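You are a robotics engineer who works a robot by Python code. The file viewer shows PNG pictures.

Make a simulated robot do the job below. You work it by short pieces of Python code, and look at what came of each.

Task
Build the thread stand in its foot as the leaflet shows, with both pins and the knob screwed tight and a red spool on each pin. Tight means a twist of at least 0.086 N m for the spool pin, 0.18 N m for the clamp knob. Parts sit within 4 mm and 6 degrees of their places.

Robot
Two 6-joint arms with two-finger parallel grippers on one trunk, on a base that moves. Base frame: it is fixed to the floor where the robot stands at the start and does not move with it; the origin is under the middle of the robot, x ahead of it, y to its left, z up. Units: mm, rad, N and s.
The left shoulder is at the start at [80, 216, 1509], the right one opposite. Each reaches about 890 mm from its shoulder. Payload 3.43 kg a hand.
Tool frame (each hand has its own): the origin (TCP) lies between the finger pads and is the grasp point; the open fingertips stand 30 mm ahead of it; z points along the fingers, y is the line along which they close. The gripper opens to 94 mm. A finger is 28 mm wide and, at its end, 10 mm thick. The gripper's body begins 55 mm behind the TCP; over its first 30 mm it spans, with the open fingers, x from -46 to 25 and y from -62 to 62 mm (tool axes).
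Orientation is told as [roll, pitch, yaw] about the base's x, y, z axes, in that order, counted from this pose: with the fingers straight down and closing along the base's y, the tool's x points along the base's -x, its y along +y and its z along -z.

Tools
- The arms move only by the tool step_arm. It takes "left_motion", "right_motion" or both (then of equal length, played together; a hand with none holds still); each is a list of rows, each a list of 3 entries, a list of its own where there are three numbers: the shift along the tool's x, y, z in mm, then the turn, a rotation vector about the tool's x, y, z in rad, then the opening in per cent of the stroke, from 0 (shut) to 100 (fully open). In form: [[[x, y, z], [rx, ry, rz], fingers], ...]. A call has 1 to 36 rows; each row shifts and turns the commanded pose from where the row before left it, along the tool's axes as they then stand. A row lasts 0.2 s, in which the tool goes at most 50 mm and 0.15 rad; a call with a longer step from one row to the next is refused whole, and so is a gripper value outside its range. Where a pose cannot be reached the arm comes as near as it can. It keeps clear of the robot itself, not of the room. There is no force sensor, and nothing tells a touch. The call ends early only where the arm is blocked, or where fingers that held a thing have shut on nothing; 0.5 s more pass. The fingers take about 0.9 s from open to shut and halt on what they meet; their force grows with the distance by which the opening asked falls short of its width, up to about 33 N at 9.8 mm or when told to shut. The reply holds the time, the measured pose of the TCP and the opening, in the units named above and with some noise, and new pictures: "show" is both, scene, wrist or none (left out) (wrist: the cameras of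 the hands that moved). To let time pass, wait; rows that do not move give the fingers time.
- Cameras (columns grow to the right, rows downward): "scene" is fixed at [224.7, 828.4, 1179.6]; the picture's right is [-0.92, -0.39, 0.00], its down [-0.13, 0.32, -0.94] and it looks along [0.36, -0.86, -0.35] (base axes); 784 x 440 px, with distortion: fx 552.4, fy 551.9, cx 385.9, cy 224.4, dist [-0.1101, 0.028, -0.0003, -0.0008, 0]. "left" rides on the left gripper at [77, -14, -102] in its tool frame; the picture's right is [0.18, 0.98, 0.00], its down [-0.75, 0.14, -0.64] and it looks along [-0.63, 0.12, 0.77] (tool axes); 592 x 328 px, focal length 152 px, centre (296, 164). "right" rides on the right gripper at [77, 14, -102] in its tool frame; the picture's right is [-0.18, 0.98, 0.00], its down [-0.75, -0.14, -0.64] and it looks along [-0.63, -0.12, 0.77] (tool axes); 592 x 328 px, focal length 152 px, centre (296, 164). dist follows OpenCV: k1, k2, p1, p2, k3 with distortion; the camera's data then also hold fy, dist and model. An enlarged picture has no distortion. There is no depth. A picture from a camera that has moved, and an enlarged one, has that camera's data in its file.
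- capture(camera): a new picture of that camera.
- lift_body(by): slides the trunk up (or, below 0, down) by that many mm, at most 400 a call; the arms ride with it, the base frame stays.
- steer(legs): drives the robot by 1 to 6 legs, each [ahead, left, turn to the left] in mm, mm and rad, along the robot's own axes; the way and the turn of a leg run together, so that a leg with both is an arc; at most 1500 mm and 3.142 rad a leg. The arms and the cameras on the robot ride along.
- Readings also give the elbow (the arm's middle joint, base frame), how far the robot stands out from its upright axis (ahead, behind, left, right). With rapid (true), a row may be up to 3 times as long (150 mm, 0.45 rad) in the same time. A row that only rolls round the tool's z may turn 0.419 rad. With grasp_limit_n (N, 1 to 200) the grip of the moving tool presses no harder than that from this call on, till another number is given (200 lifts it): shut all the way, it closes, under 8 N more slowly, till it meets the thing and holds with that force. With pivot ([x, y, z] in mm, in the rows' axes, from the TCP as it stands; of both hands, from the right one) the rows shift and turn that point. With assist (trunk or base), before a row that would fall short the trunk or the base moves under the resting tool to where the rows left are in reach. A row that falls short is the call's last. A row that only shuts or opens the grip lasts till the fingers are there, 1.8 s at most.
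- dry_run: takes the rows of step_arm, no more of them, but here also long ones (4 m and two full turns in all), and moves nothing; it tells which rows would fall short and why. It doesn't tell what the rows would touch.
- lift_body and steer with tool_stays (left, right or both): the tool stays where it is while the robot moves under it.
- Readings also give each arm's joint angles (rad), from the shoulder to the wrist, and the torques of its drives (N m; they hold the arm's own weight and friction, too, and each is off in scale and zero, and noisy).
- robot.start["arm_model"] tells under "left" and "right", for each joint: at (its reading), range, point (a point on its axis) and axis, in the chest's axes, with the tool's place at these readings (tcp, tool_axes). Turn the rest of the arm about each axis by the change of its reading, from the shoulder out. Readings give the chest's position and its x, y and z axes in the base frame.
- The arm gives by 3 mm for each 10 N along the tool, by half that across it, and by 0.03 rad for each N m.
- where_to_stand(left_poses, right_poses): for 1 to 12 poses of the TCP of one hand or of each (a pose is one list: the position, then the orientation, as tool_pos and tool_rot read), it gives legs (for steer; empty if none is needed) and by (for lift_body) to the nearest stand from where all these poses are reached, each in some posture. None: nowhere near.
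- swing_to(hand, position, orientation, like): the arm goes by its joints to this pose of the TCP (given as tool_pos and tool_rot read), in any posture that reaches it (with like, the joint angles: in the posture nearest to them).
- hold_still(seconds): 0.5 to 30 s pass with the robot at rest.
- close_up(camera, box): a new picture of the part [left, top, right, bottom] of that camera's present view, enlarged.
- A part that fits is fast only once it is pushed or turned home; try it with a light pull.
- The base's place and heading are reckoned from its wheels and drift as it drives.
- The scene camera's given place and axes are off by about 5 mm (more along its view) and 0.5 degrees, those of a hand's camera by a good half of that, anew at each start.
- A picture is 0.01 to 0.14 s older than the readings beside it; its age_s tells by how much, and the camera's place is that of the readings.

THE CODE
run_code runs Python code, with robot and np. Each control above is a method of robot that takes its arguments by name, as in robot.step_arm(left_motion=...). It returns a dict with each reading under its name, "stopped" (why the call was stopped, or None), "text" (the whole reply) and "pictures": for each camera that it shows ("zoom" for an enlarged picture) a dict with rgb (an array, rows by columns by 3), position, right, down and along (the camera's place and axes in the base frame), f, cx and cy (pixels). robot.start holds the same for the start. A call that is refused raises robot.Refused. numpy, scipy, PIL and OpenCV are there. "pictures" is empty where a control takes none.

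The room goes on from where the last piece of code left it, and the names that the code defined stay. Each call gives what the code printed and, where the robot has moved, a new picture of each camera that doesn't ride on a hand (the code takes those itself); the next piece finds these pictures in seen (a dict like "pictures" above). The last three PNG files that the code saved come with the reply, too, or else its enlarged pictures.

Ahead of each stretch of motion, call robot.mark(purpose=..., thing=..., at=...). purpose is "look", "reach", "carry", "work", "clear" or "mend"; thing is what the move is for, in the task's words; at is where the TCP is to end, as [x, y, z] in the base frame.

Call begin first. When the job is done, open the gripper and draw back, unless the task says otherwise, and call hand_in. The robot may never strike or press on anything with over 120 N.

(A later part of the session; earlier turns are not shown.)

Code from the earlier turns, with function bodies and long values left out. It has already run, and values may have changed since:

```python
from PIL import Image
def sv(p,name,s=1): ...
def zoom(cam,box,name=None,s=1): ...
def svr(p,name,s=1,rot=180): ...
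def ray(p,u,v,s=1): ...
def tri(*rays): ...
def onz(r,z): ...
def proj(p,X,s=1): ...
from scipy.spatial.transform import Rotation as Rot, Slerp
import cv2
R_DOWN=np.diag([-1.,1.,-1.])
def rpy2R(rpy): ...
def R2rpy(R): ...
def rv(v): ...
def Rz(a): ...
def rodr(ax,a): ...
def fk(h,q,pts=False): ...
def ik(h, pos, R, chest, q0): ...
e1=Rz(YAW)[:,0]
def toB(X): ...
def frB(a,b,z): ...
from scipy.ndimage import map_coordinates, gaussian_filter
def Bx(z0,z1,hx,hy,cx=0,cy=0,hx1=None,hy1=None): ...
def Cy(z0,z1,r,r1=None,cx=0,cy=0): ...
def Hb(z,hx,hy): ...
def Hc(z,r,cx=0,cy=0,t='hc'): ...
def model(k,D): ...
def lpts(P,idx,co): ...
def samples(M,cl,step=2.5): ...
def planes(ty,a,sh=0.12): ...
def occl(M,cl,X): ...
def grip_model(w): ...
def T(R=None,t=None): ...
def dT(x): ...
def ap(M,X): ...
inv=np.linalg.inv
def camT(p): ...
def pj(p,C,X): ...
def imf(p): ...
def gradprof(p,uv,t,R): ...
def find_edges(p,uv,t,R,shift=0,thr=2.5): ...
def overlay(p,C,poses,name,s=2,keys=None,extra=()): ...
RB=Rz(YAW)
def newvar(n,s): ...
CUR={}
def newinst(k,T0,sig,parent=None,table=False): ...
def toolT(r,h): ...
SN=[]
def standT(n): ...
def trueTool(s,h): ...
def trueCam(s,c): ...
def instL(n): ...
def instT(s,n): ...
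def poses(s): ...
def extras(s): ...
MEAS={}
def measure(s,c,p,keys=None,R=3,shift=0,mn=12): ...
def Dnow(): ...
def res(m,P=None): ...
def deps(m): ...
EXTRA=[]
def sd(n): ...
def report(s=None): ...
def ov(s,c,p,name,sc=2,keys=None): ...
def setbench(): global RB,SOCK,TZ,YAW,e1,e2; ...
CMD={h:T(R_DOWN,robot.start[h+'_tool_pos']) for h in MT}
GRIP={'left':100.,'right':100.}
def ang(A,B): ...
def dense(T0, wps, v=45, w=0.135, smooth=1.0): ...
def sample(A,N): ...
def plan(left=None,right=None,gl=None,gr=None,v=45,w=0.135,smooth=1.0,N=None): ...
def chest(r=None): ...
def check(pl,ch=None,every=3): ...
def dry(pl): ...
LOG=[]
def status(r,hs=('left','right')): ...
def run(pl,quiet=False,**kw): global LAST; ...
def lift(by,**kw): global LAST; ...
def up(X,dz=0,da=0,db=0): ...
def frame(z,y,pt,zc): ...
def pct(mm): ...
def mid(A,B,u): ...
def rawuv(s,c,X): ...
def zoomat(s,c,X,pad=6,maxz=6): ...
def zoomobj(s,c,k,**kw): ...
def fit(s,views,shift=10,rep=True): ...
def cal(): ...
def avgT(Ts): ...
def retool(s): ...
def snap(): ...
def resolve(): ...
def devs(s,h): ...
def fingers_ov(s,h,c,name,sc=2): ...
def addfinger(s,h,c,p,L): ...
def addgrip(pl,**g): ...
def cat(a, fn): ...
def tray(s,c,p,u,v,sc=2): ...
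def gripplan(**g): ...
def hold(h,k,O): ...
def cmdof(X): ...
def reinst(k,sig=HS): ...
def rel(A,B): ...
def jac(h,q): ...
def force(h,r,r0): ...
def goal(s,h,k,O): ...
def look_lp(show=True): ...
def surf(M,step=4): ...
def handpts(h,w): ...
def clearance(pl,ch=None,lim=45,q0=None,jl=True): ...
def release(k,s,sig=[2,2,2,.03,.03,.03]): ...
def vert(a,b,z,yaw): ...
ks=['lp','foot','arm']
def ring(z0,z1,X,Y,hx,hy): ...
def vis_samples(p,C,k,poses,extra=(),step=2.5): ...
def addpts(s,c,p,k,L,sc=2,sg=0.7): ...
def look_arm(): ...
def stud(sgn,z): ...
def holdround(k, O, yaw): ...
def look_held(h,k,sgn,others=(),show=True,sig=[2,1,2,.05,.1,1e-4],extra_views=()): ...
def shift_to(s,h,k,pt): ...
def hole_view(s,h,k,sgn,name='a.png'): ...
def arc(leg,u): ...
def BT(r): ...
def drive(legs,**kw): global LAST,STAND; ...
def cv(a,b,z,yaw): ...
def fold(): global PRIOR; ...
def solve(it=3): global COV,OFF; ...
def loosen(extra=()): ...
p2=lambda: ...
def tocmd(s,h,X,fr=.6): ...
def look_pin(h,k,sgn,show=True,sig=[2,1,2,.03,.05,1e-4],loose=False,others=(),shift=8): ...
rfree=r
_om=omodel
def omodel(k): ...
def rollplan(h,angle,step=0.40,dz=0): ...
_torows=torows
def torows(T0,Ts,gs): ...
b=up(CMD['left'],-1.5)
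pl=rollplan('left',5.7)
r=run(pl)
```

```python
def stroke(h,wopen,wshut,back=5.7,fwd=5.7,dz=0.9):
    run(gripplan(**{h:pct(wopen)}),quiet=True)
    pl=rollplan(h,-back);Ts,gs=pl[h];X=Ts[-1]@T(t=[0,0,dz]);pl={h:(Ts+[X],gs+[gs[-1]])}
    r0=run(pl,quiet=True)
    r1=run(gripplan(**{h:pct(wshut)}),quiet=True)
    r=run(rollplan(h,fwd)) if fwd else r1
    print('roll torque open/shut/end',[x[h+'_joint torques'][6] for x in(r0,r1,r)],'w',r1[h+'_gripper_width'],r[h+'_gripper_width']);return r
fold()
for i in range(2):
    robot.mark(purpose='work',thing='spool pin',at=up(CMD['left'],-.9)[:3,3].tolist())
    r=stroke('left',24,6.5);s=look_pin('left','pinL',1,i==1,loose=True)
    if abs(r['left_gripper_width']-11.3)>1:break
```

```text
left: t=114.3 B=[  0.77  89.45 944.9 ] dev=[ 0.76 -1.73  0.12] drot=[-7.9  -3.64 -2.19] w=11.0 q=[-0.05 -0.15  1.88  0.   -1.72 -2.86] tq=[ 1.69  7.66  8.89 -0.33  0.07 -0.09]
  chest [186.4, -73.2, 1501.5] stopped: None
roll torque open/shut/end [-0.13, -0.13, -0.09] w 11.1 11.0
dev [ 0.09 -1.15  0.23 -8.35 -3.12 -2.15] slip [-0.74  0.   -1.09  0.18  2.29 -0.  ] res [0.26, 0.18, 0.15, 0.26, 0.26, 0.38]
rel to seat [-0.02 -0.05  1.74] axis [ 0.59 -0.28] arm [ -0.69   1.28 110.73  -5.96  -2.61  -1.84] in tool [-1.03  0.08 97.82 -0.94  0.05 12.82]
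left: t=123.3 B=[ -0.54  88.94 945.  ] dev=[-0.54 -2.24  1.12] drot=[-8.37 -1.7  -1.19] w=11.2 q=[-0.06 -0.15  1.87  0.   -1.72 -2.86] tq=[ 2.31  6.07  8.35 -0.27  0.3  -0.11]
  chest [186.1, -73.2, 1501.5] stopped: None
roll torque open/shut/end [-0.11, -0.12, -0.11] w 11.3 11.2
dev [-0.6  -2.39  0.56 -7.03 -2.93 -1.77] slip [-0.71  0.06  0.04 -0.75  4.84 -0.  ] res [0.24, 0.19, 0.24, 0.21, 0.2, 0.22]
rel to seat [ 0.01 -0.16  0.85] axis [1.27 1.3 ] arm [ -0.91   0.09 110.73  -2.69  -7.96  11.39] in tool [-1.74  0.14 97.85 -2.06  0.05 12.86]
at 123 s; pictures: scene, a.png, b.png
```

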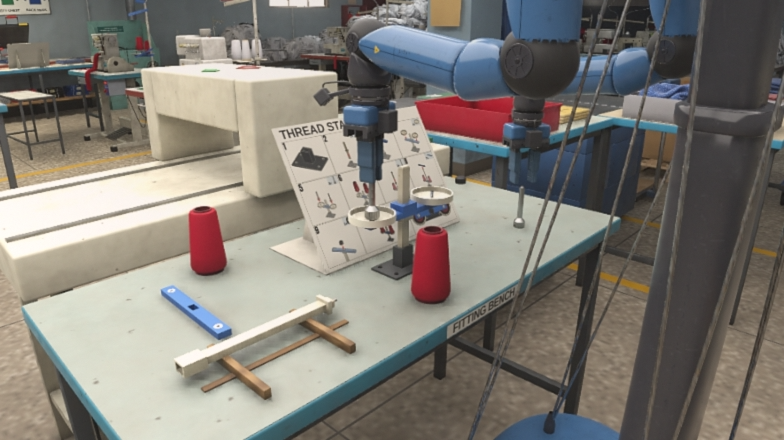

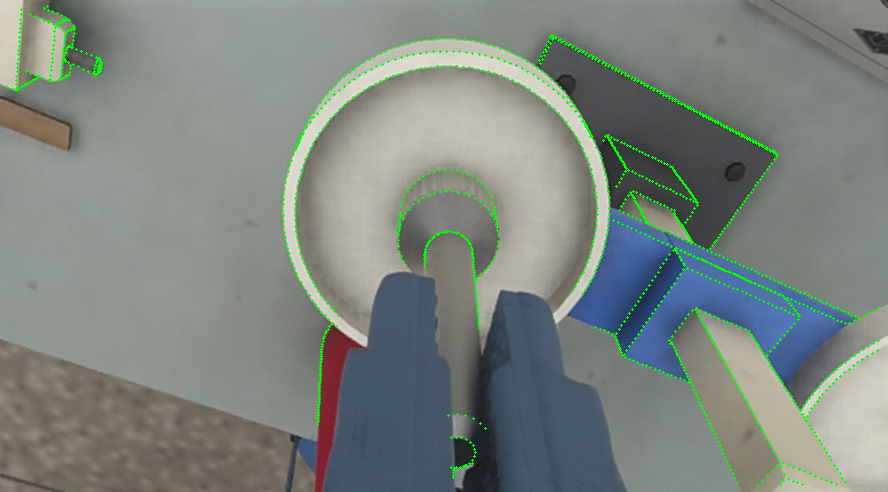

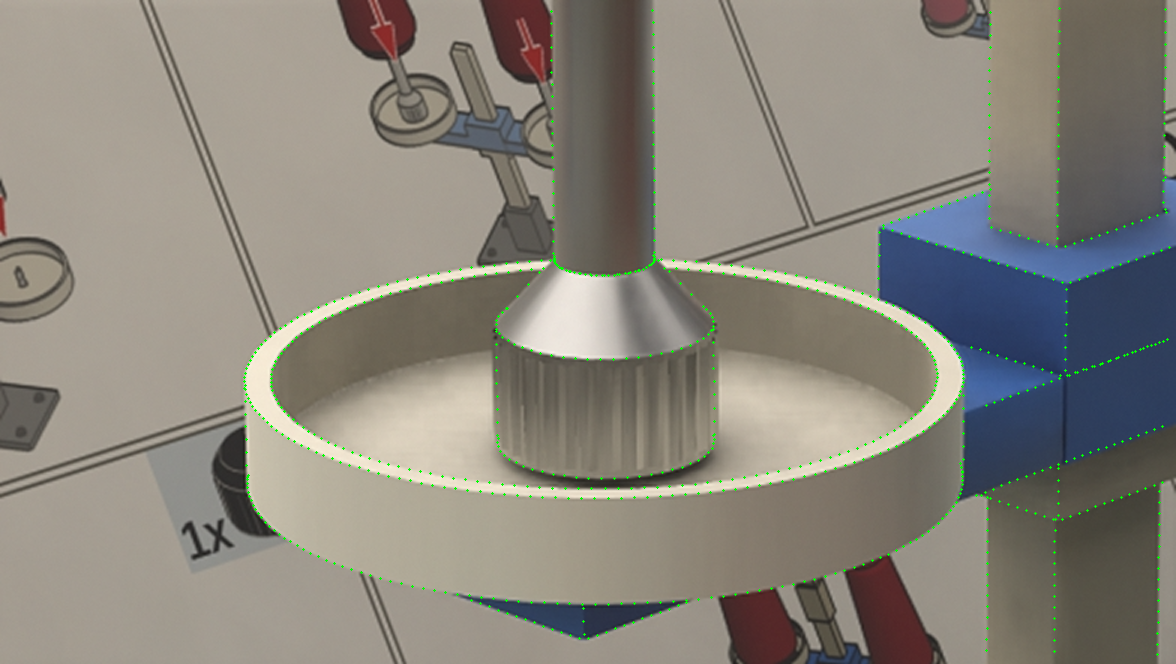

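```python
def regrip(h,k,sgn,wopen,wshut,back,dz,home,look=None,zc=85):
    look=look or (lambda **kw:look_pin(h,k,sgn,False,loose=True,**kw))
    O=poses(SN[-1])[k]
    run(gripplan(**{h:pct(wopen)}),quiet=True);r0=run(rollplan(h,-back),quiet=True)
    newinst(k,O,[1.5,1.5,1,.02,.02,1e-4]);s=look()
    L=inv(trueTool(s,h))@poses(s)[k];e=ap(L,[0,0,zc]);print('offset',e)
    X=CMD[h]@T(t=[e[0]*.9 if abs(e[0])>.4 else 0,0,dz])
    r1=run({h:([X,X],[GRIP[h],pct(wshut)])},quiet=True)
    newinst(k,T(R_DOWN,[0,0,L[2,3]-dz]),[2,1,2,.03,.05,1e-4],h)
    if home is not None and np.linalg.norm(home[:2]-CMD[h][:2,3])>.5:
        X=CMD[h].copy();X[:2,3]=home[:2];run({h:([X],[GRIP[h]])},quiet=True)
    print('roll torque open/shut',r0[h+'_joint torques'][6],r1[h+'_joint torques'][6],'w',r1[h+'_gripper_width'])
homeL=up(CMD['left'],0,0.2,0)[:3,3]
robot.mark(purpose='work',thing='spool pin',at=up(CMD['left'],-.9)[:3,3].tolist())
regrip('left','pinL',1,24,6.5,5.76,.9,homeL)
r=run(rollplan('left',5.8));s=look_pin('left','pinL',1,True,loose=True)
```

```text
dev [ 0.01 -2.51  0.07 -1.53  2.67  5.75] slip [ -0.13  -0.72  -1.47 -18.54  17.86  -0.  ] res [0.78, 0.79, 0.8, 0.65, 0.46, 0.26]
rel to seat [-0.15 -3.06  0.45] axis [ 5.85 16.41] arm [ -0.55   2.14 110.34 -11.26  -2.39  13.32] in tool [-1.04  1.99 98.86 -1.71 -0.43 13.9 ]
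offset [-1.71 -0.43 13.9 ]
roll torque open/shut -0.1 -0.15 w 11.3
left: t=132.4 B=[  1.42  88.31 944.  ] dev=[ 1.22 -2.87  1.02] drot=[-9.2  -2.67 -3.19] w=11.2 q=[-0.06 -0.14  1.87  0.01 -1.72 -2.9 ] tq=[ 2.53  6.94  8.   -0.07  0.12 -0.14]
  chest [186.2, -73.0, 1501.5] stopped: None
dev [ 0.65 -2.48  0.66 -9.31 -1.39 -0.99] slip [-1.65  0.    0.44 -0.2  -1.44 -0.  ] res [0.19, 0.19, 0.3, 0.24, 0.19, 0.3]
rel to seat [-0.04 -0.1  -0.07] axis [1.36 0.23] arm [ -0.74  -0.19 110.59  -6.21  -1.32  -1.57] in tool [-1.65  0.   98.4  -1.53 -0.01 13.4 ]
at 132 s; pictures: scene, a.png, b.png
```

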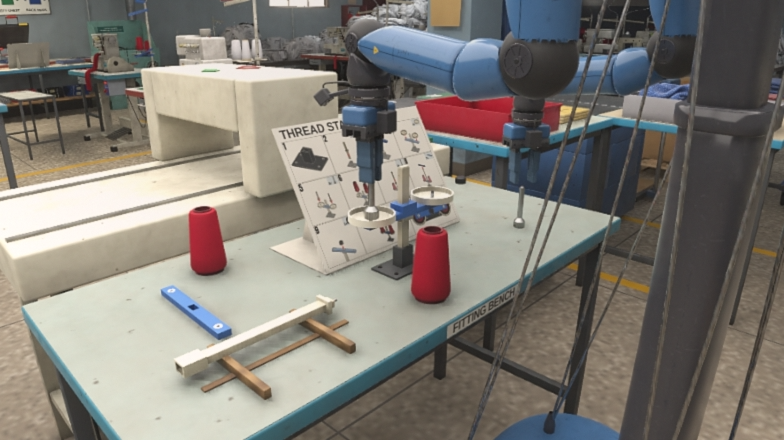

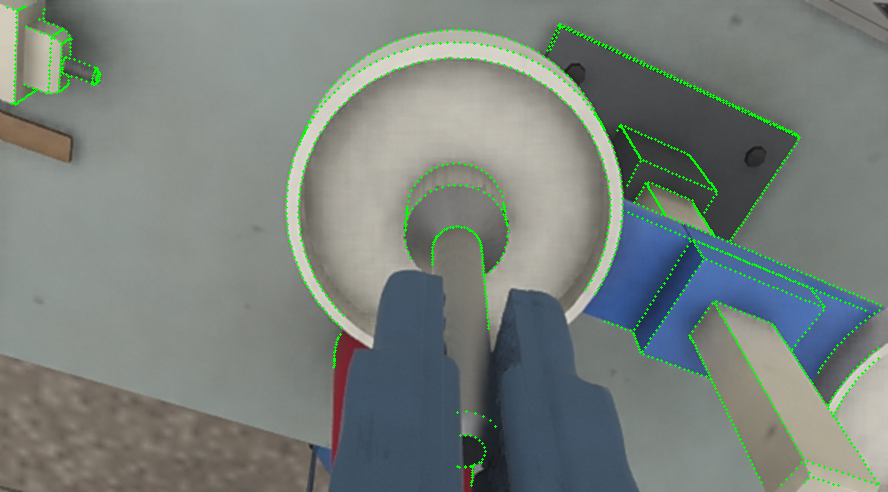

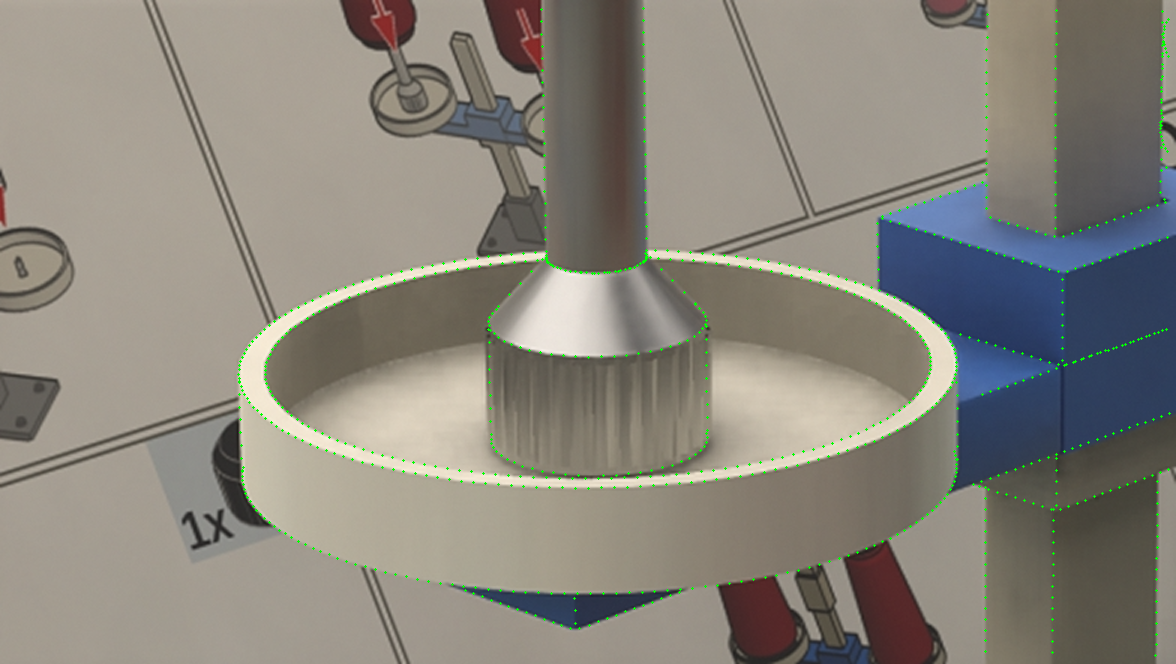

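```python
def look_free_pin(h,k,sgn,gap,others=(),show=False):
    CUR.pop(k,None);loosen(others);MEAS.clear();EXTRA.clear();s=snap();kk=ks+['dish1','dish2']+list(others);dk='dish1' if sgn>0 else 'dish2'
    v=[(h,zoomat(s,h,ap(stud(sgn,15),[[45,0,0],[-45,0,0],[0,45,0],[0,-45,0],[0,0,100]])),kk),(h,zoomobj(s,h,['lp','foot','arm']),kk),('scene',zoomobj(s,'scene',kk),kk),('scene',zoomat(s,'scene',ap(stud(sgn,0),[[0,0,-5],[0,0,120]]),pad=2),kk)]
    fit(s,v,9,False)
    newinst(k,stud(sgn,15+gap),[.4,.4,.5,.005,.005,1e-4]);s['inst']=dict(CUR)
    fit(s,[(a,b,kk+[k]) for a,b,_ in v],3,False);O=poses(s)[k];A=stud(sgn,15)
    print('free pin: rel',ap(inv(A),O[:3,3]),(1e3*A[:3,:3].T@O[:3,2])[:2],'res',[round(float(np.median(abs(res(m)))),2) for m in MEAS.values() if m['k']==k],'arm',rel(instL(CUR['foot']),instL(CUR['arm'])))
    if show:ov(s,h,v[0][1],'a.png',1.5);ov(s,'scene',v[3][1],'b.png',1.5)
    s['v']=v;return s
robot.mark(purpose='work',thing='spool pin',at=CMD['left'][:3,3].tolist())
regrip('left','pinL',1,24,5.5,3.2,0,None,look=lambda:look_free_pin('left','pinL',1,-.05))
def tighten(h,base,sign,target,step,maxang):
    tot=0;T_=[]
    while tot<maxang:
        r=run({h:([CMD[h]@T(Rz(step))],[GRIP[h]])},quiet=True);tot+=step;t=sign*(r[h+'_joint torques'][6]-base);T_.append(round(t,2))
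        if t>target and len(T_)>1 and T_[-2]>target*.45:break
    print('turned',round(tot,2),T_);status(r,[h]);return r
r=tighten('left',-.125,-1,.16,.15,3.0)
s=look_pin('left','pinL',1,True,loose=True)
```

```text
free pin: rel [-0.16  0.33 -2.12] [12.69  8.98] res [0.58, 0.46, 0.51, 0.47] arm [ -0.7    1.46 110.49 -14.81   2.8   18.4 ]
offset [ 0.74  3.79 16.78]
roll torque open/shut -0.16 -0.11 w 11.0
turned 3.15 [0.01, 0.05, -0.01, 0.02, 0.01, -0.04, -0.04, -0.04, 0.02, -0.01, 0.04, -0.01, -0.01, 0.1, 0.08, 0.11, 0.12, 0.05, 0.11, 0.02, -0.01]
left: t=149.4 B=[ -1.04  86.92 945.1 ] dev=[-0.6  -4.09  2.12] drot=[-2.97 -6.58  7.8 ] w=11.1 q=[-0.06 -0.15  1.88  0.   -1.72 -2.84] tq=[ 1.76  5.9   7.68 -0.35 -0.28 -0.12]
  chest [186.4, -73.2, 1501.5] stopped: None
dev [-0.34 -3.25  0.5  -3.   -6.66  9.78] slip [  1.61   1.2   -2.6  -14.43 -31.93  -0.  ] res [0.77, 0.69, 0.88, 0.77, 0.86, 0.28]
rel to seat [ 1.66 -1.74 -0.95] axis [35.53 14.36] arm [ -0.13   0.72 110.58  -7.45 -14.75  -4.72] in tool [ 1.61  1.2  99.14  4.32 -0.02 14.2 ]
at 149 s; pictures: scene, a.png, b.png
```

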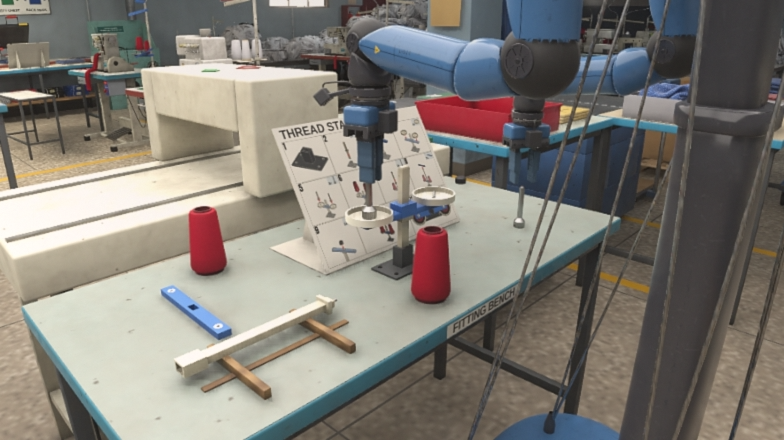

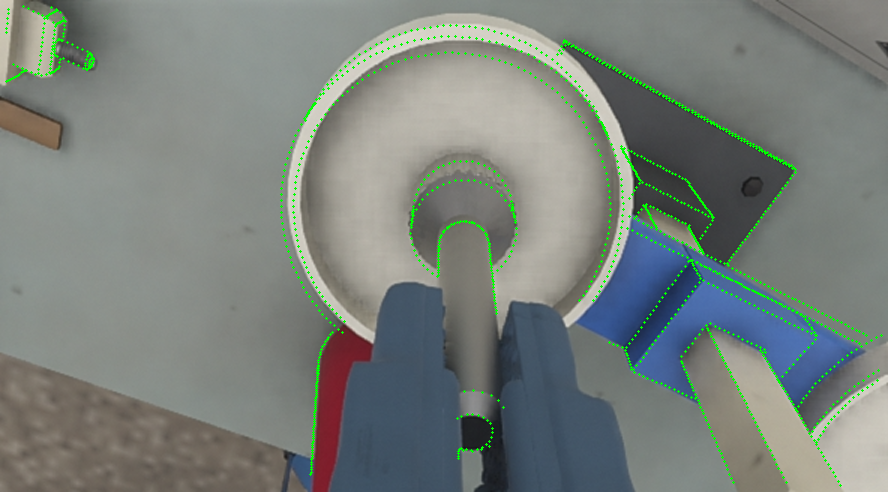

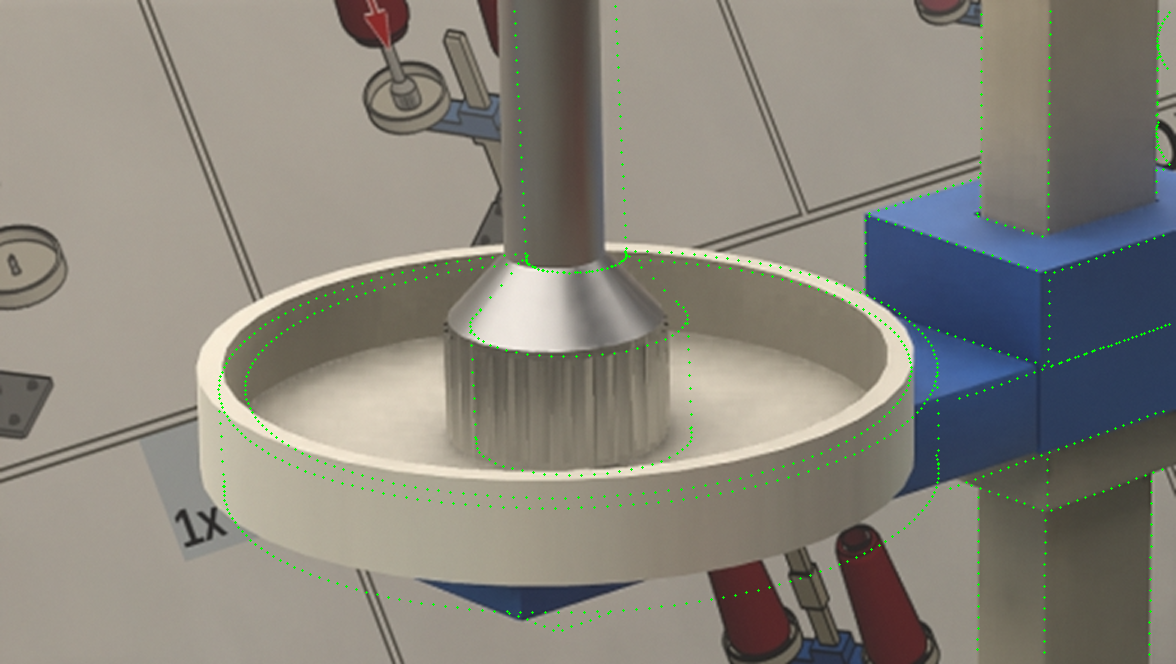

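```python
def shrink(p,k):
    q={a:b for a,b in p.items() if a!='_f'};H,Wd=p['rgb'].shape[:2];H-=H%k;Wd-=Wd%k
    q['rgb']=cv2.resize(p['rgb'][:H,:Wd],(Wd//k,H//k),interpolation=cv2.INTER_AREA);q['f']=p['f']/k;q['cx']=p['cx']/k;q['cy']=p['cy']/k;return q
def fit2(s,v,rep=False):
    v=[x for x in v if x[1] is not None]
    for mmpx,sh in((0.9,8),(0.45,3)):
        vc=[]
        for c,p,kk in v:
            dist=pj(p,trueCam(s,c),poses(s)[kk[-1]][:3,3][None])[1][0];k=max(1,int(round(mmpx/(dist/p['f']))));vc.append((c,shrink(p,min(k,5)),kk))
        for R,sh_ in((3,sh),(2,0)):
            for c,p,kk in vc:measure(s,c,p,keys=kk,R=R,shift=sh_)
            solve(8)
        for key in [key for key,m in MEAS.items() if any(m['p'] is x[1] for x in vc)]:MEAS.pop(key)
    fit(s,v,0,rep)
MEAS.clear();EXTRA.clear()
F=instL(CUR['foot'])
newinst('lp',up(F,5.5),[.5,.5,.3,.02,.02,.04]);newinst('arm',up(F,110.6),[3,3,.5,.03,.03,.06])
newinst('dish1',stud(1,12),[5,5,2,.03,.03,1e-4]);newinst('dish2',stud(-1,12),[5,5,2,.03,.03,1e-4]);newinst('pinL',T(R_DOWN,[3,0,98.5]),[3,1,2,.03,.05,1e-4],'left')
s['inst']=dict(CUR);v=s['v'];fit2(s,v,True)
def pinrep(s,h,k,sgn):
    O=poses(s)[k];A=stud(sgn,15);print('dev',devs(s,h),'rel to seat',ap(inv(A),O[:3,3]),'axis',(1e3*A[:3,:3].T@O[:3,2])[:2],'\n lp',rel(instL(CUR['foot']),instL(CUR['lp'])),'arm',rel(instL(CUR['foot']),instL(CUR['arm'])),'in tool',ap(inv(trueTool(s,h))@O,[[0,0,0],[0,0,85]]).ravel())
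    print(' dish',ap(inv(stud(sgn,12)),instL(CUR['dish1' if sgn>0 else 'dish2'])[:3,3]))
pinrep(s,'left','pinL',1)
ov(s,'left',v[0][1],'a.png',1.5);ov(s,'scene',v[4][1],'b.png',1.5);ov(s,'scene',v[2][1],'c.png',1.5)
for r_,c_ in LOG[-23:]:
    X=toolT(r_,'left');print(r_['time_s'],r_['left_joint angles'][6],RB.T@(X[:3,3]-c_['left'][:3,3]),(1e3*RB.T@Rot.from_matrix(X[:3,:3]@c_['left'][:3,:3].T).as_rotvec()).round(),r_['left_gripper_width'],r_['left_joint torques'])
```

```text
s48 left lp n=73/75 med=0.12 in=1.00
  s48 left foot n=109/131 med=0.36 in=0.93
  s48 left arm n=92/144 med=0.68 in=0.76
  s48 left dish1 n=189/191 med=0.12 in=0.98
  s48 left dish2 n=29/29 med=0.09 in=1.00
  s48 left pinL n=147/156 med=0.20 in=0.88
  s48 left lp n=114/122 med=0.14 in=0.98
  s48 left foot n=110/131 med=0.31 in=0.99
  s48 left arm n=114/197 med=0.72 in=0.65
  s48 left dish1 n=162/163 med=0.13 in=0.98
  s48 left dish2 n=176/177 med=0.10 in=0.99
  s48 left pinL n=128/138 med=0.23 in=0.94
  s48 scene lp n=174/176 med=0.12 in=0.99
  s48 scene foot n=190/192 med=0.13 in=0.99
  s48 scene arm n=163/202 med=0.31 in=0.80
  s48 scene dish1 n=220/220 med=0.17 in=0.99
  s48 scene dish2 n=231/236 med=0.20 in=0.90
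  s48 scene pinL n=108/111 med=0.30 in=0.89
  s48 scene lp n=229/232 med=0.20 in=0.99
  s48 scene arm n=215/289 med=0.38 in=0.83
  s48 scene dish1 n=364/364 med=0.18 in=0.99
  s48 scene dish2 n=173/186 med=0.12 in=0.97
  s48 scene pinL n=178/183 med=0.30 in=0.80
  s48 scene lp n=161/167 med=0.26 in=0.98
  s48 scene arm n=177/244 med=0.34 in=0.88
  s48 scene dish1 n=607/608 med=0.16 in=0.99
  s48 scene pinL n=266/292 med=0.29 in=0.85
  s48 right lp n=106/108 med=0.46 in=0.79
  s48 right arm n=131/156 med=0.65 in=0.66
  s48 right dish1 n=182/184 med=0.23 in=0.94
  s48 right dish2 n=158/165 med=0.13 in=0.96
  s48 right pinL n=49/49 med=0.10 in=0.98
dev [ 0.2  -2.28  1.37 -4.79 -5.76  7.88] rel to seat [ 1.92 -0.47 -1.48] axis [ 8.11 15.93] 
 lp [  0.12  -0.07   5.5  -10.13 -10.74 -16.34] arm [ -0.49   1.73 110.75   4.18  -7.27 -32.22] in tool [ 3.63  0.6  99.44  4.41 -0.07 14.44]
 dish [ 1.49 -0.04 -1.47]
135.4 0.311 [ 0.69 -1.25  1.72] [-1.  0.  7.] 24.2 [2.14, 7.1, 0.06, 8.61, -0.05, -0.01, -0.16]
136.9 0.309 [-0.42 -3.16  3.82] [-4.  0.  3.] 11.0 [1.77, 6.2, -0.03, 7.57, -0.22, -0.19, -0.11]
137.4 0.15 [-0.6  -2.69  3.52] [-9. -2. -0.] 11.0 [2.48, 6.2, -0.16, 7.99, -0.03, -0.15, -0.13]
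138.0 0.003 [ 0.09 -1.46  2.52] [-11.  -2.   3.] 11.0 [1.94, 6.69, -0.03, 7.92, -0.21, 0.04, -0.17]
138.5 -0.154 [ 0.52 -1.72  2.52] [-11.  -3.  -0.] 11.0 [1.37, 6.0, 0.05, 8.45, -0.25, 0.05, -0.12]
139.0 -0.3 [-0.63 -3.46  1.42] [-10.  -4.  -3.] 11.0 [1.31, 6.44, 0.21, 8.38, -0.41, 0.14, -0.14]
139.5 -0.452 [-0.19 -1.57  1.22] [-10.  -0.  -1.] 11.0 [2.2, 5.95, -0.32, 7.15, -0.33, -0.13, -0.13]
140.2 -0.599 [ 0.09 -2.    1.42] [-6. -0.  0.] 11.0 [1.78, 5.88, -0.06, 8.27, -0.36, -0.17, -0.09]
141.0 -0.749 [ 0.31 -2.55  2.02] [-11.   0.   1.] 11.0 [1.62, 6.27, 0.13, 8.11, -0.34, -0.16, -0.09]
141.5 -0.899 [ 0.07 -2.22  1.82] [-9.  3.  0.] 11.0 [2.31, 5.7, -0.04, 7.92, -0.15, -0.1, -0.09]
142.1 -1.047 [-0.03 -2.25  1.72] [-9.  1.  3.] 11.0 [2.19, 6.57, 0.22, 8.11, -0.12, 0.07, -0.14]
142.7 -1.199 [ 1.05 -0.87  0.92] [-11.   1.   5.] 11.0 [1.44, 7.13, 0.3, 8.55, -0.24, -0.02, -0.11]
143.3 -1.346 [ 1.22 -2.41  1.22] [-7.  1.  1.] 11.0 [1.13, 5.51, -0.08, 8.07, -0.31, 0.07, -0.16]
143.8 -1.499 [-0.38 -0.78  0.92] [-8.  0.  5.] 11.0 [1.92, 6.17, -0.16, 8.34, -0.16, 0.05, -0.11]
144.4 -1.648 [ 0.38 -0.81  1.82] [-4.  1.  3.] 11.0 [1.43, 6.2, -0.14, 7.59, -0.22, -0.17, -0.11]
145.0 -1.801 [-1.42 -0.87  1.72] [-9. -4.  1.] 11.0 [2.24, 5.74, -0.11, 8.23, -0.11, 0.03, -0.22]
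145.5 -1.941 [-1.   -1.13  1.72] [-5. -6.  9.] 11.0 [2.16, 6.05, -0.04, 8.19, -0.04, -0.17, -0.21]
146.1 -2.096 [-1.22 -1.11  1.72] [-5. -4.  4.] 11.0 [1.15, 5.12, -0.11, 8.19, -0.11, -0.21, -0.24]
146.7 -2.244 [ 0.07 -1.68  0.42] [-2. -7.  1.] 11.0 [2.28, 5.82, -0.06, 7.73, -0.01, -0.28, -0.25]
147.4 -2.395 [ 0.36 -1.03  0.72] [-3.  3.  4.] 11.0 [1.96, 6.41, -0.15, 7.83, -0.1, 0.01, -0.17]
148.1 -2.543 [ 1.96 -2.12  1.12] [-7. -8.  5.] 11.0 [1.55, 5.62, 0.36, 7.7, -0.04, -0.38, -0.23]
148.8 -2.697 [ 1.42 -2.12  0.82] [-10. -10.   5.] 11.0 [1.25, 5.94, -0.12, 8.74, -0.21, -0.2, -0.15]
149.4 -2.838 [-0.6  -4.09  2.12] [-3. -7.  8.] 11.1 [1.76, 5.9, -0.19, 7.68, -0.35, -0.28, -0.12]
at 149 s; pictures: a.png, b.png, c.png
```

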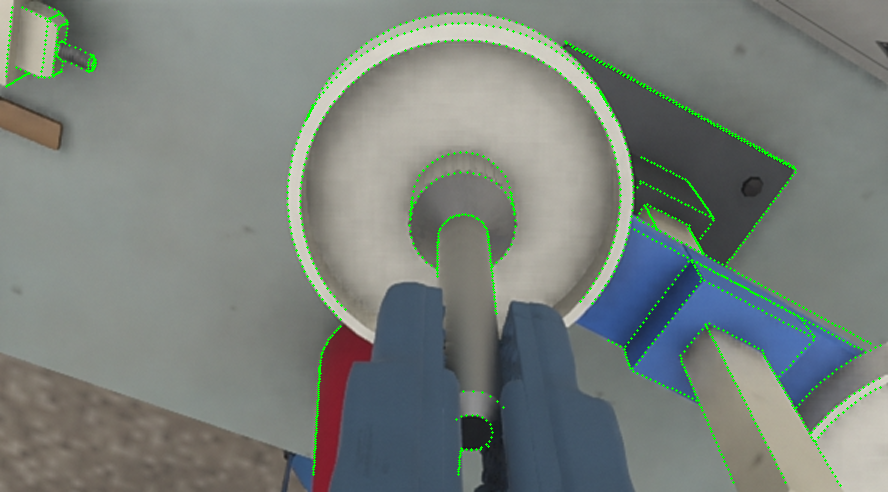

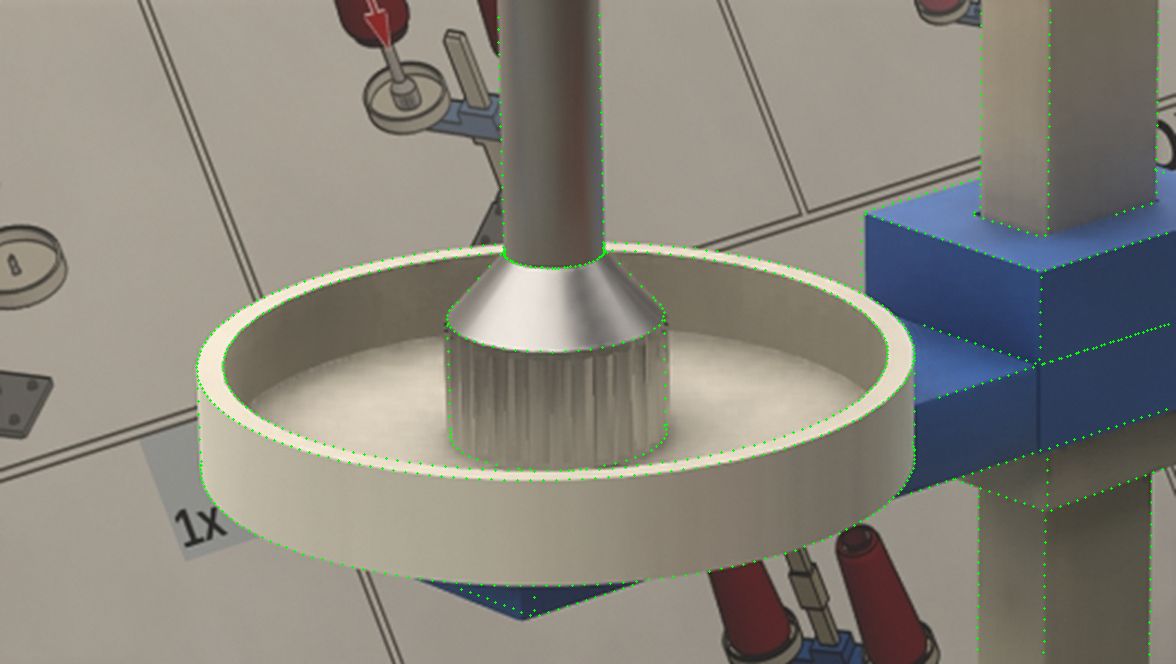

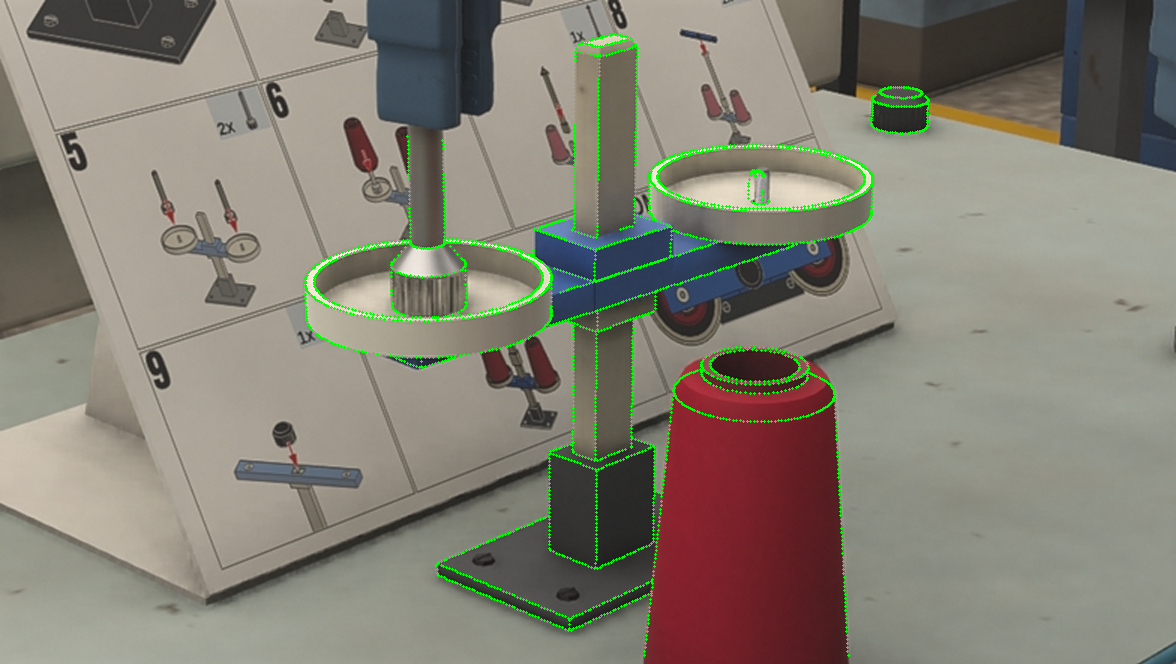

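```python
def arm_from_dishes():
    a,b=instL(CUR['dish1']),instL(CUR['dish2']);y=a[:3,3]-b[:3,3];y/=np.linalg.norm(y);z=a[:3,2]+b[:3,2];x=np.cross(y,z);x/=np.linalg.norm(x);z=np.cross(x,y)
    newinst('arm',T(np.stack([x,y,z],1),(a[:3,3]+b[:3,3])/2-12*z),[1,1,.5,.01,.015,.015])
arm_from_dishes();s['inst']=dict(CUR);MEAS.clear();fit(s,v,3,False);pinrep(s,'left','pinL',1)
def knurl(s,c,k,r_=13.2,z0=2,z1=13,O=None):
    O=poses(s)[k] if O is None else O;ax=O[:3,2];x=e1-ax*(e1@ax);x/=np.linalg.norm(x);O=T(np.stack([x,np.cross(ax,x),ax],1),O[:3,3])
    p=zoomat(s,c,ap(O,[[0,0,8]]),maxz=16 if c=='scene' else 9);C=trueCam(s,c)
    ph=np.radians(np.arange(0,360,.25));zz=np.linspace(z1,z0,24);PH,ZZ=np.meshgrid(ph,zz)
    uv=pj(p,C,ap(O,np.c_[r_*np.cos(PH).ravel(),r_*np.sin(PH).ravel(),ZZ.ravel()]))[0]
    g=map_coordinates(p['rgb'].astype(float).mean(2),[uv[:,1]-.5,uv[:,0]-.5],order=1).reshape(PH.shape)
    cl=ap(inv(O),C[:3,3]);return g,np.degrees(np.arctan2(cl[1],cl[0]))%360,p
g,c0,p=knurl(s,'scene','pinL');sv(p,'a.png',1.5);print(c0)
g2,c2,p2=knurl(s,'left','pinL');sv(p2,'b.png',2)
i=int(c0*4);Image.fromarray(np.clip(g[:,i-280:i+280]*1.5,0,255).astype(np.uint8)).resize((1120,120)).save('c.png')
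```

```text
dev [ 0.18 -2.27  1.41 -4.66 -5.88  8.03] rel to seat [ 0.09 -0.16 -0.43] axis [-1.08  1.71] 
 lp [  0.11  -0.06   5.51 -10.14 -10.79 -16.43] arm [ -1.25   1.31 110.93  -9.85   1.59 -60.92] in tool [ 3.64  0.6  99.47  4.41 -0.09 14.47]
 dish [-0.33  0.29 -0.42]
136.3156081371572
at 149 s; pictures: a.png, b.png, c.png
```

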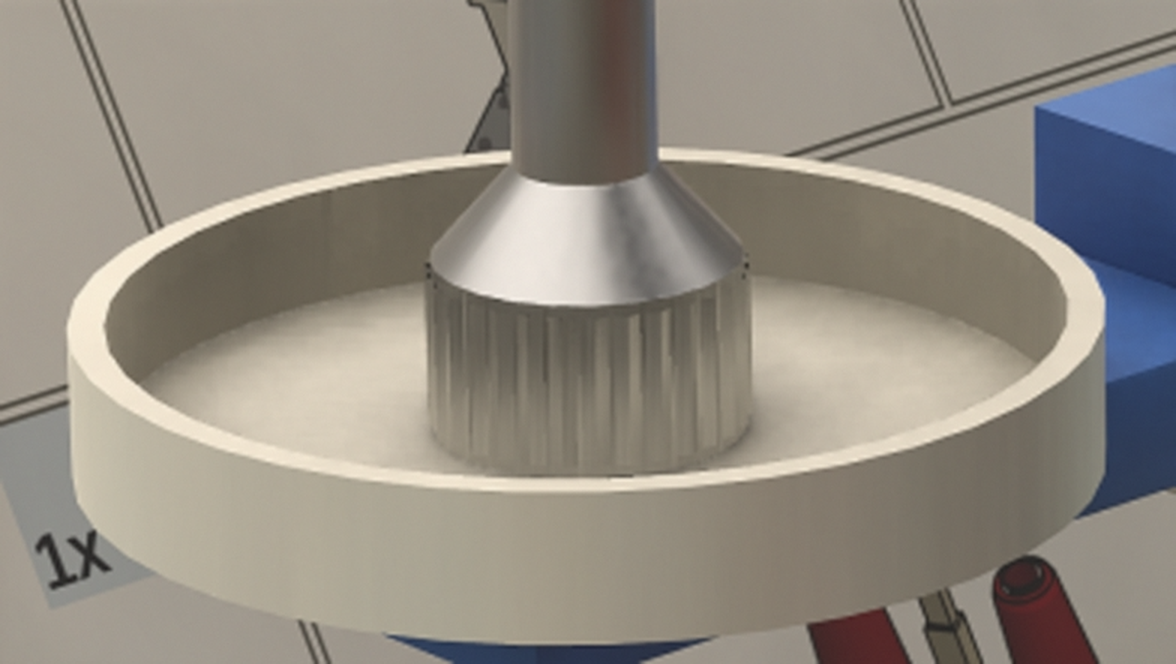

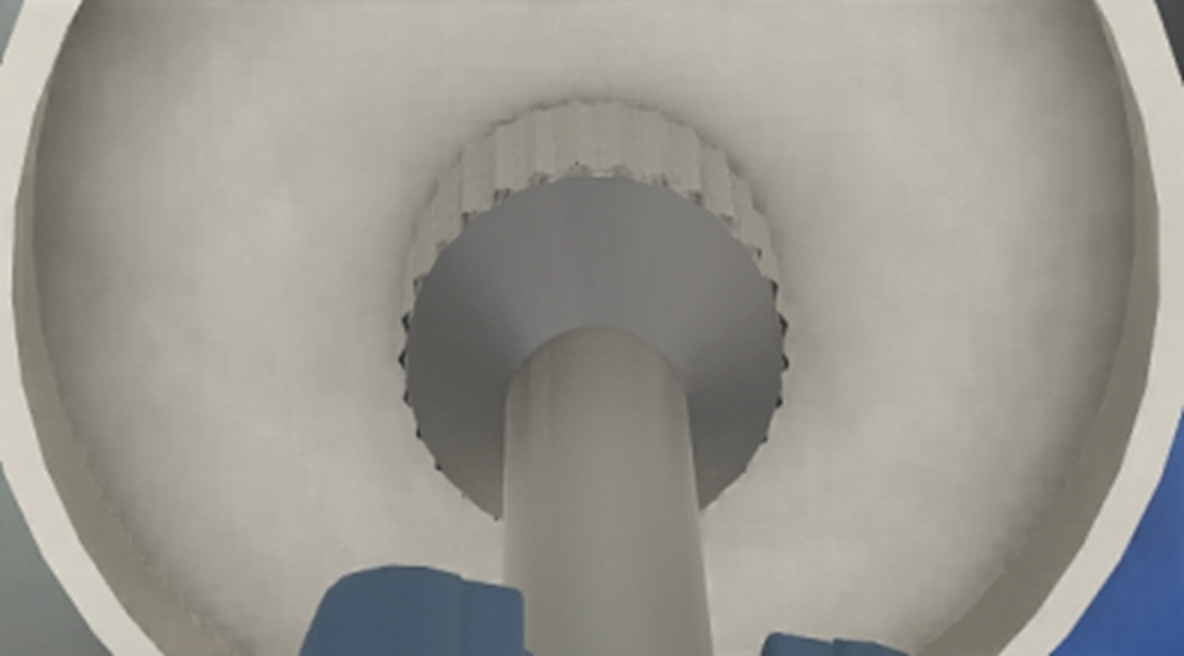

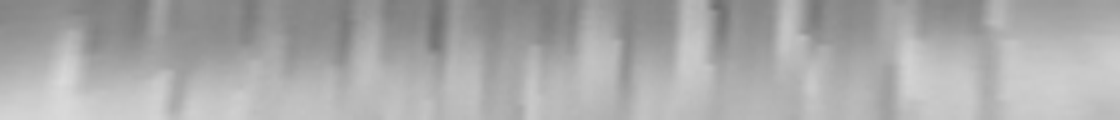

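```python
def loosen(extra=()):
    reinst('lp',[.5,.5,.3,.015,.015,.03]);reinst('arm',[2,2,.5,.02,.02,.05])
    for k in('dish1','dish2')+tuple(extra):reinst(k,[4,4,2,.03,.03,1e-4 if k not in('up','guide') else .05])
def look_stand(h,k,sgn,held,others=(),show=False,gap=None,quiet=False):
    if held:reinst(k,[3,1,2,.03,.05,1e-4]);nk=CUR[k]
    saved={o:ap(inv(instL(CUR['arm'])),instL(CUR[o])[:3,3]) for o in others}
    loosen();MEAS.clear();EXTRA.clear()
    for o in list(others)+([] if held else [k]):CUR.pop(o,None)
    s=snap();dk='dish1' if sgn>0 else 'dish2';oh='right' if h=='left' else 'left';k0=['foot','lp','dish1','dish2']+([k] if held else [])
    pics=[(h,zoomat(s,h,ap(stud(sgn,15),[[45,0,0],[-45,0,0],[0,45,0],[0,-45,0],[0,0,100]]))),(h,zoomobj(s,h,['lp','foot','arm','dish1','dish2'])),('scene',zoomobj(s,'scene',k0)),('scene',zoomat(s,'scene',ap(stud(sgn,0),[[0,0,-5],[0,0,120]]),pad=2)),(oh,zoomobj(s,oh,['dish1','dish2','arm']))]
    fit2(s,[(c,p,k0) for c,p in pics]);arm_from_dishes()
    if not held:newinst(k,stud(sgn,15+(gap or 0)),[1,1,.7,.01,.01,1e-4])
    for o in others:newinst(o,instL(CUR['arm'])@T(t=saved[o]),[1,1,.7,.01,.01,1e-4])
    s['inst']=dict(CUR);kk=ks+['dish1','dish2',k]+list(others);v=[(c,p,kk) for c,p in pics];fit(s,v,3,False);s['v']=v
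    if not quiet:
        pinrep(s,h,k,sgn);print(' res',{o:round(float(np.mean([np.median(abs(res(m))) for m in MEAS.values() if m['k']==o])),2) for o in kk})
    if show:ov(s,h,v[0][1],'a.png',1.5);ov(s,'scene',v[3][1],'b.png',1.5)
    return s
def kphase(s,k,n=28,**kw):
    g,c0,p=knurl(s,'scene',k,**kw);ph=np.arange(0,360,.25);w=np.clip(1-(((ph-c0+180)%360-180)/55)**2,0,1);f=g.mean(0);f=f-gaussian_filter(f,40,mode='wrap')
    z=(f*w*np.exp(-1j*n*np.radians(ph))).sum()/w.sum();return round(float(-np.degrees(np.angle(z))/n),1),round(float(abs(z)),1)
print('phase',kphase(s,'pinL'))
robot.mark(purpose='work',thing='spool pin',at=up(CMD['left'],-10)[:3,3].tolist())
run(gripplan(left=pct(28)),quiet=True);r0=run(rollplan('left',-2.0),quiet=True)
s=look_stand('left','pinL',1,False,gap=-.3,show=True);print('phase',kphase(s,'pinL'),r0['left_joint torques'][6])
```

```text
phase (-2.1, 2.2)
dev [-0.   -1.64  1.07 -4.58 -0.02  7.54] rel to seat [ 0.16 -0.1  -0.43] axis [2.92 0.29] 
 lp [  0.25  -0.4    5.39 -15.28   1.16 -22.4 ] arm [  0.31   1.49 110.76 -20.93  -3.21 -59.81] in tool [ -3.59   4.68 100.25  -2.3    5.75  15.27]
 dish [-0.22  0.31 -0.4 ]
 res {'lp': 0.17, 'foot': 0.25, 'arm': 0.29, 'dish1': 0.13, 'dish2': 0.1, 'pinL': 0.2}
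phase (-3.4, 2.3) -0.18
at 152 s; pictures: scene, a.png, b.png
```

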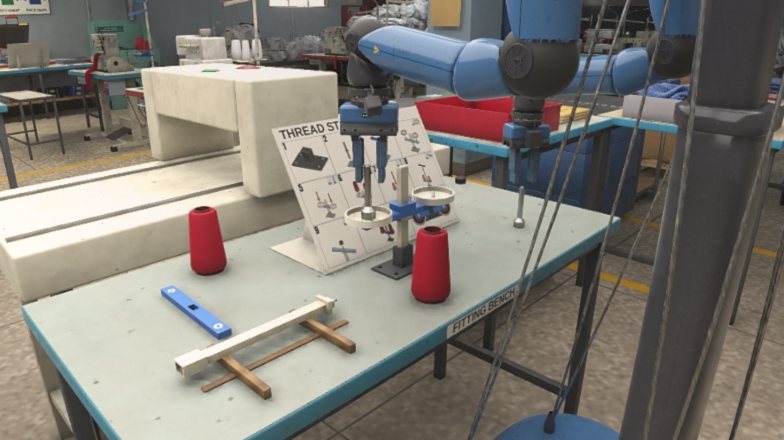

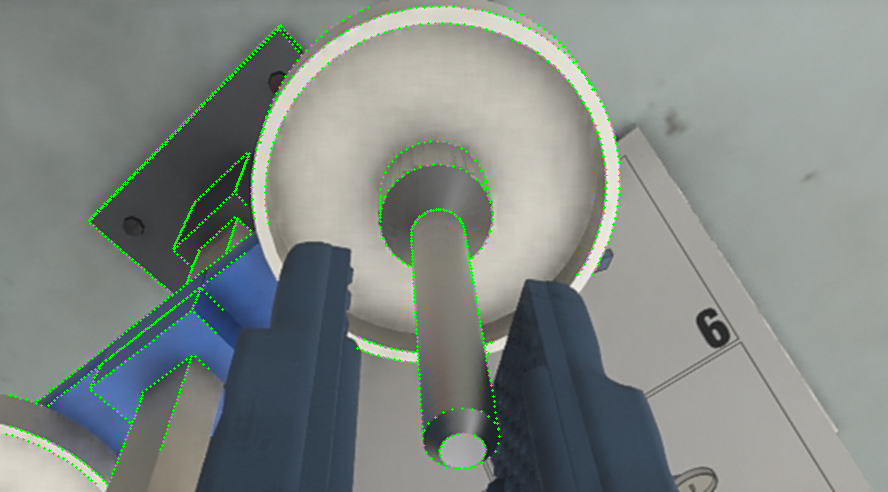

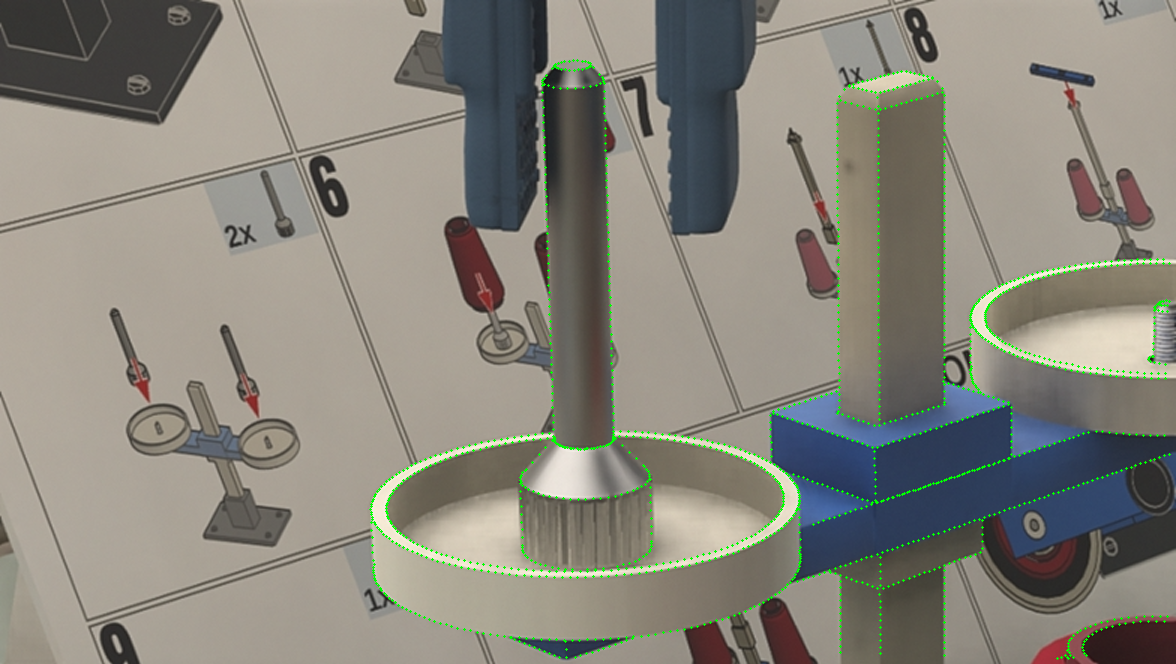

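```python
def center_grip(s,h,k,dz,w,zc=75):
    L=inv(trueTool(s,h))@poses(s)[k];e=ap(L,[0,0,zc]);X=CMD[h]@T(t=[e[0],e[1]*.9,dz])
    r=run(addgrip(plan(**{h:[X]},v=8),**{h:pct(w)}));newinst(k,T(R_DOWN,[0,0,L[2,3]-dz]),[2,1,2,.03,.05,1e-4],h);return r
r=center_grip(s,'left','pinL',10,0)
s=look_stand('left','pinL',1,True);print(kphase(s,'pinL'))
for i in range(5):
    r=run({'left':([CMD['left']@T(Rz(.14))],[0])},quiet=True)
    s=look_stand('left','pinL',1,True,quiet=True);O=poses(s)['pinL']
    print(i,'tq',round(-.125-r['left_joint torques'][6],2),'phase',kphase(s,'pinL'),'in tool',ap(instL(CUR['pinL']),[0,0,75]),'gap %.2f'%ap(inv(stud(1,15)),O[:3,3])[2],'armyaw %.0f'%rel(instL(CUR['foot']),instL(CUR['arm']))[5],'dev',devs(s,'left'))
ov(s,'left',s['v'][0][1],'a.png',1)
```

```text
left: t=153.3 B=[  4.3   90.29 934.5 ] dev=[-0.73 -2.03  1.52] drot=[-7.93  4.92  2.01] w=10.4 q=[-0.05 -0.13  1.83  0.   -1.7  -0.85] tq=[ 2.15  7.51  8.18 -0.09  0.07 -0.07]
  chest [186.2, -73.1, 1501.5] stopped: None
dev [-0.18 -1.54  1.34 -6.2   3.8   2.01] rel to seat [ 0.09 -0.17 -0.41] axis [2.58 1.44] 
 lp [  0.26  -0.39   5.38 -14.23  -0.09 -23.06] arm [  0.2    1.43 110.74 -17.39  -5.32 -58.83] in tool [-1.33 -0.32 90.24  0.05  0.12  5.26]
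 dish [-0.24  0.28 -0.41]
 res {'lp': 0.18, 'foot': 0.24, 'arm': 0.29, 'dish1': 0.14, 'dish2': 0.11, 'pinL': 0.2}
(-3.0, 2.4)
0 tq 0.17 phase (-5.3, 2.4) in tool [-0.47  0.13 15.32] gap -0.44 armyaw -91 dev [ 0.87 -1.62  1.31 -5.05 -0.81  7.44]
1 tq 0.28 phase (4.7, 1.7) in tool [-0.62  0.09 15.22] gap -0.45 armyaw -92 dev [ 0.91 -1.66  1.04 -2.52 -2.63  9.31]
2 tq 0.21 phase (1.4, 1.9) in tool [-0.63  0.1  15.26] gap -0.44 armyaw -90 dev [ 0.91 -2.29  1.27 -1.42 -4.45  8.28]
3 tq 0.08 phase (1.9, 2.3) in tool [-0.51  0.08 15.23] gap -0.45 armyaw -80 dev [ 0.28 -1.93  0.7  -2.24 -3.54  5.88]
4 tq 0.11 phase (2.5, 2.4) in tool [-0.24  0.04 15.29] gap -0.40 armyaw -76 dev [-0.15 -1.86  0.75 -2.93 -6.3   5.41]
at 156 s; pictures: scene, a.png
```

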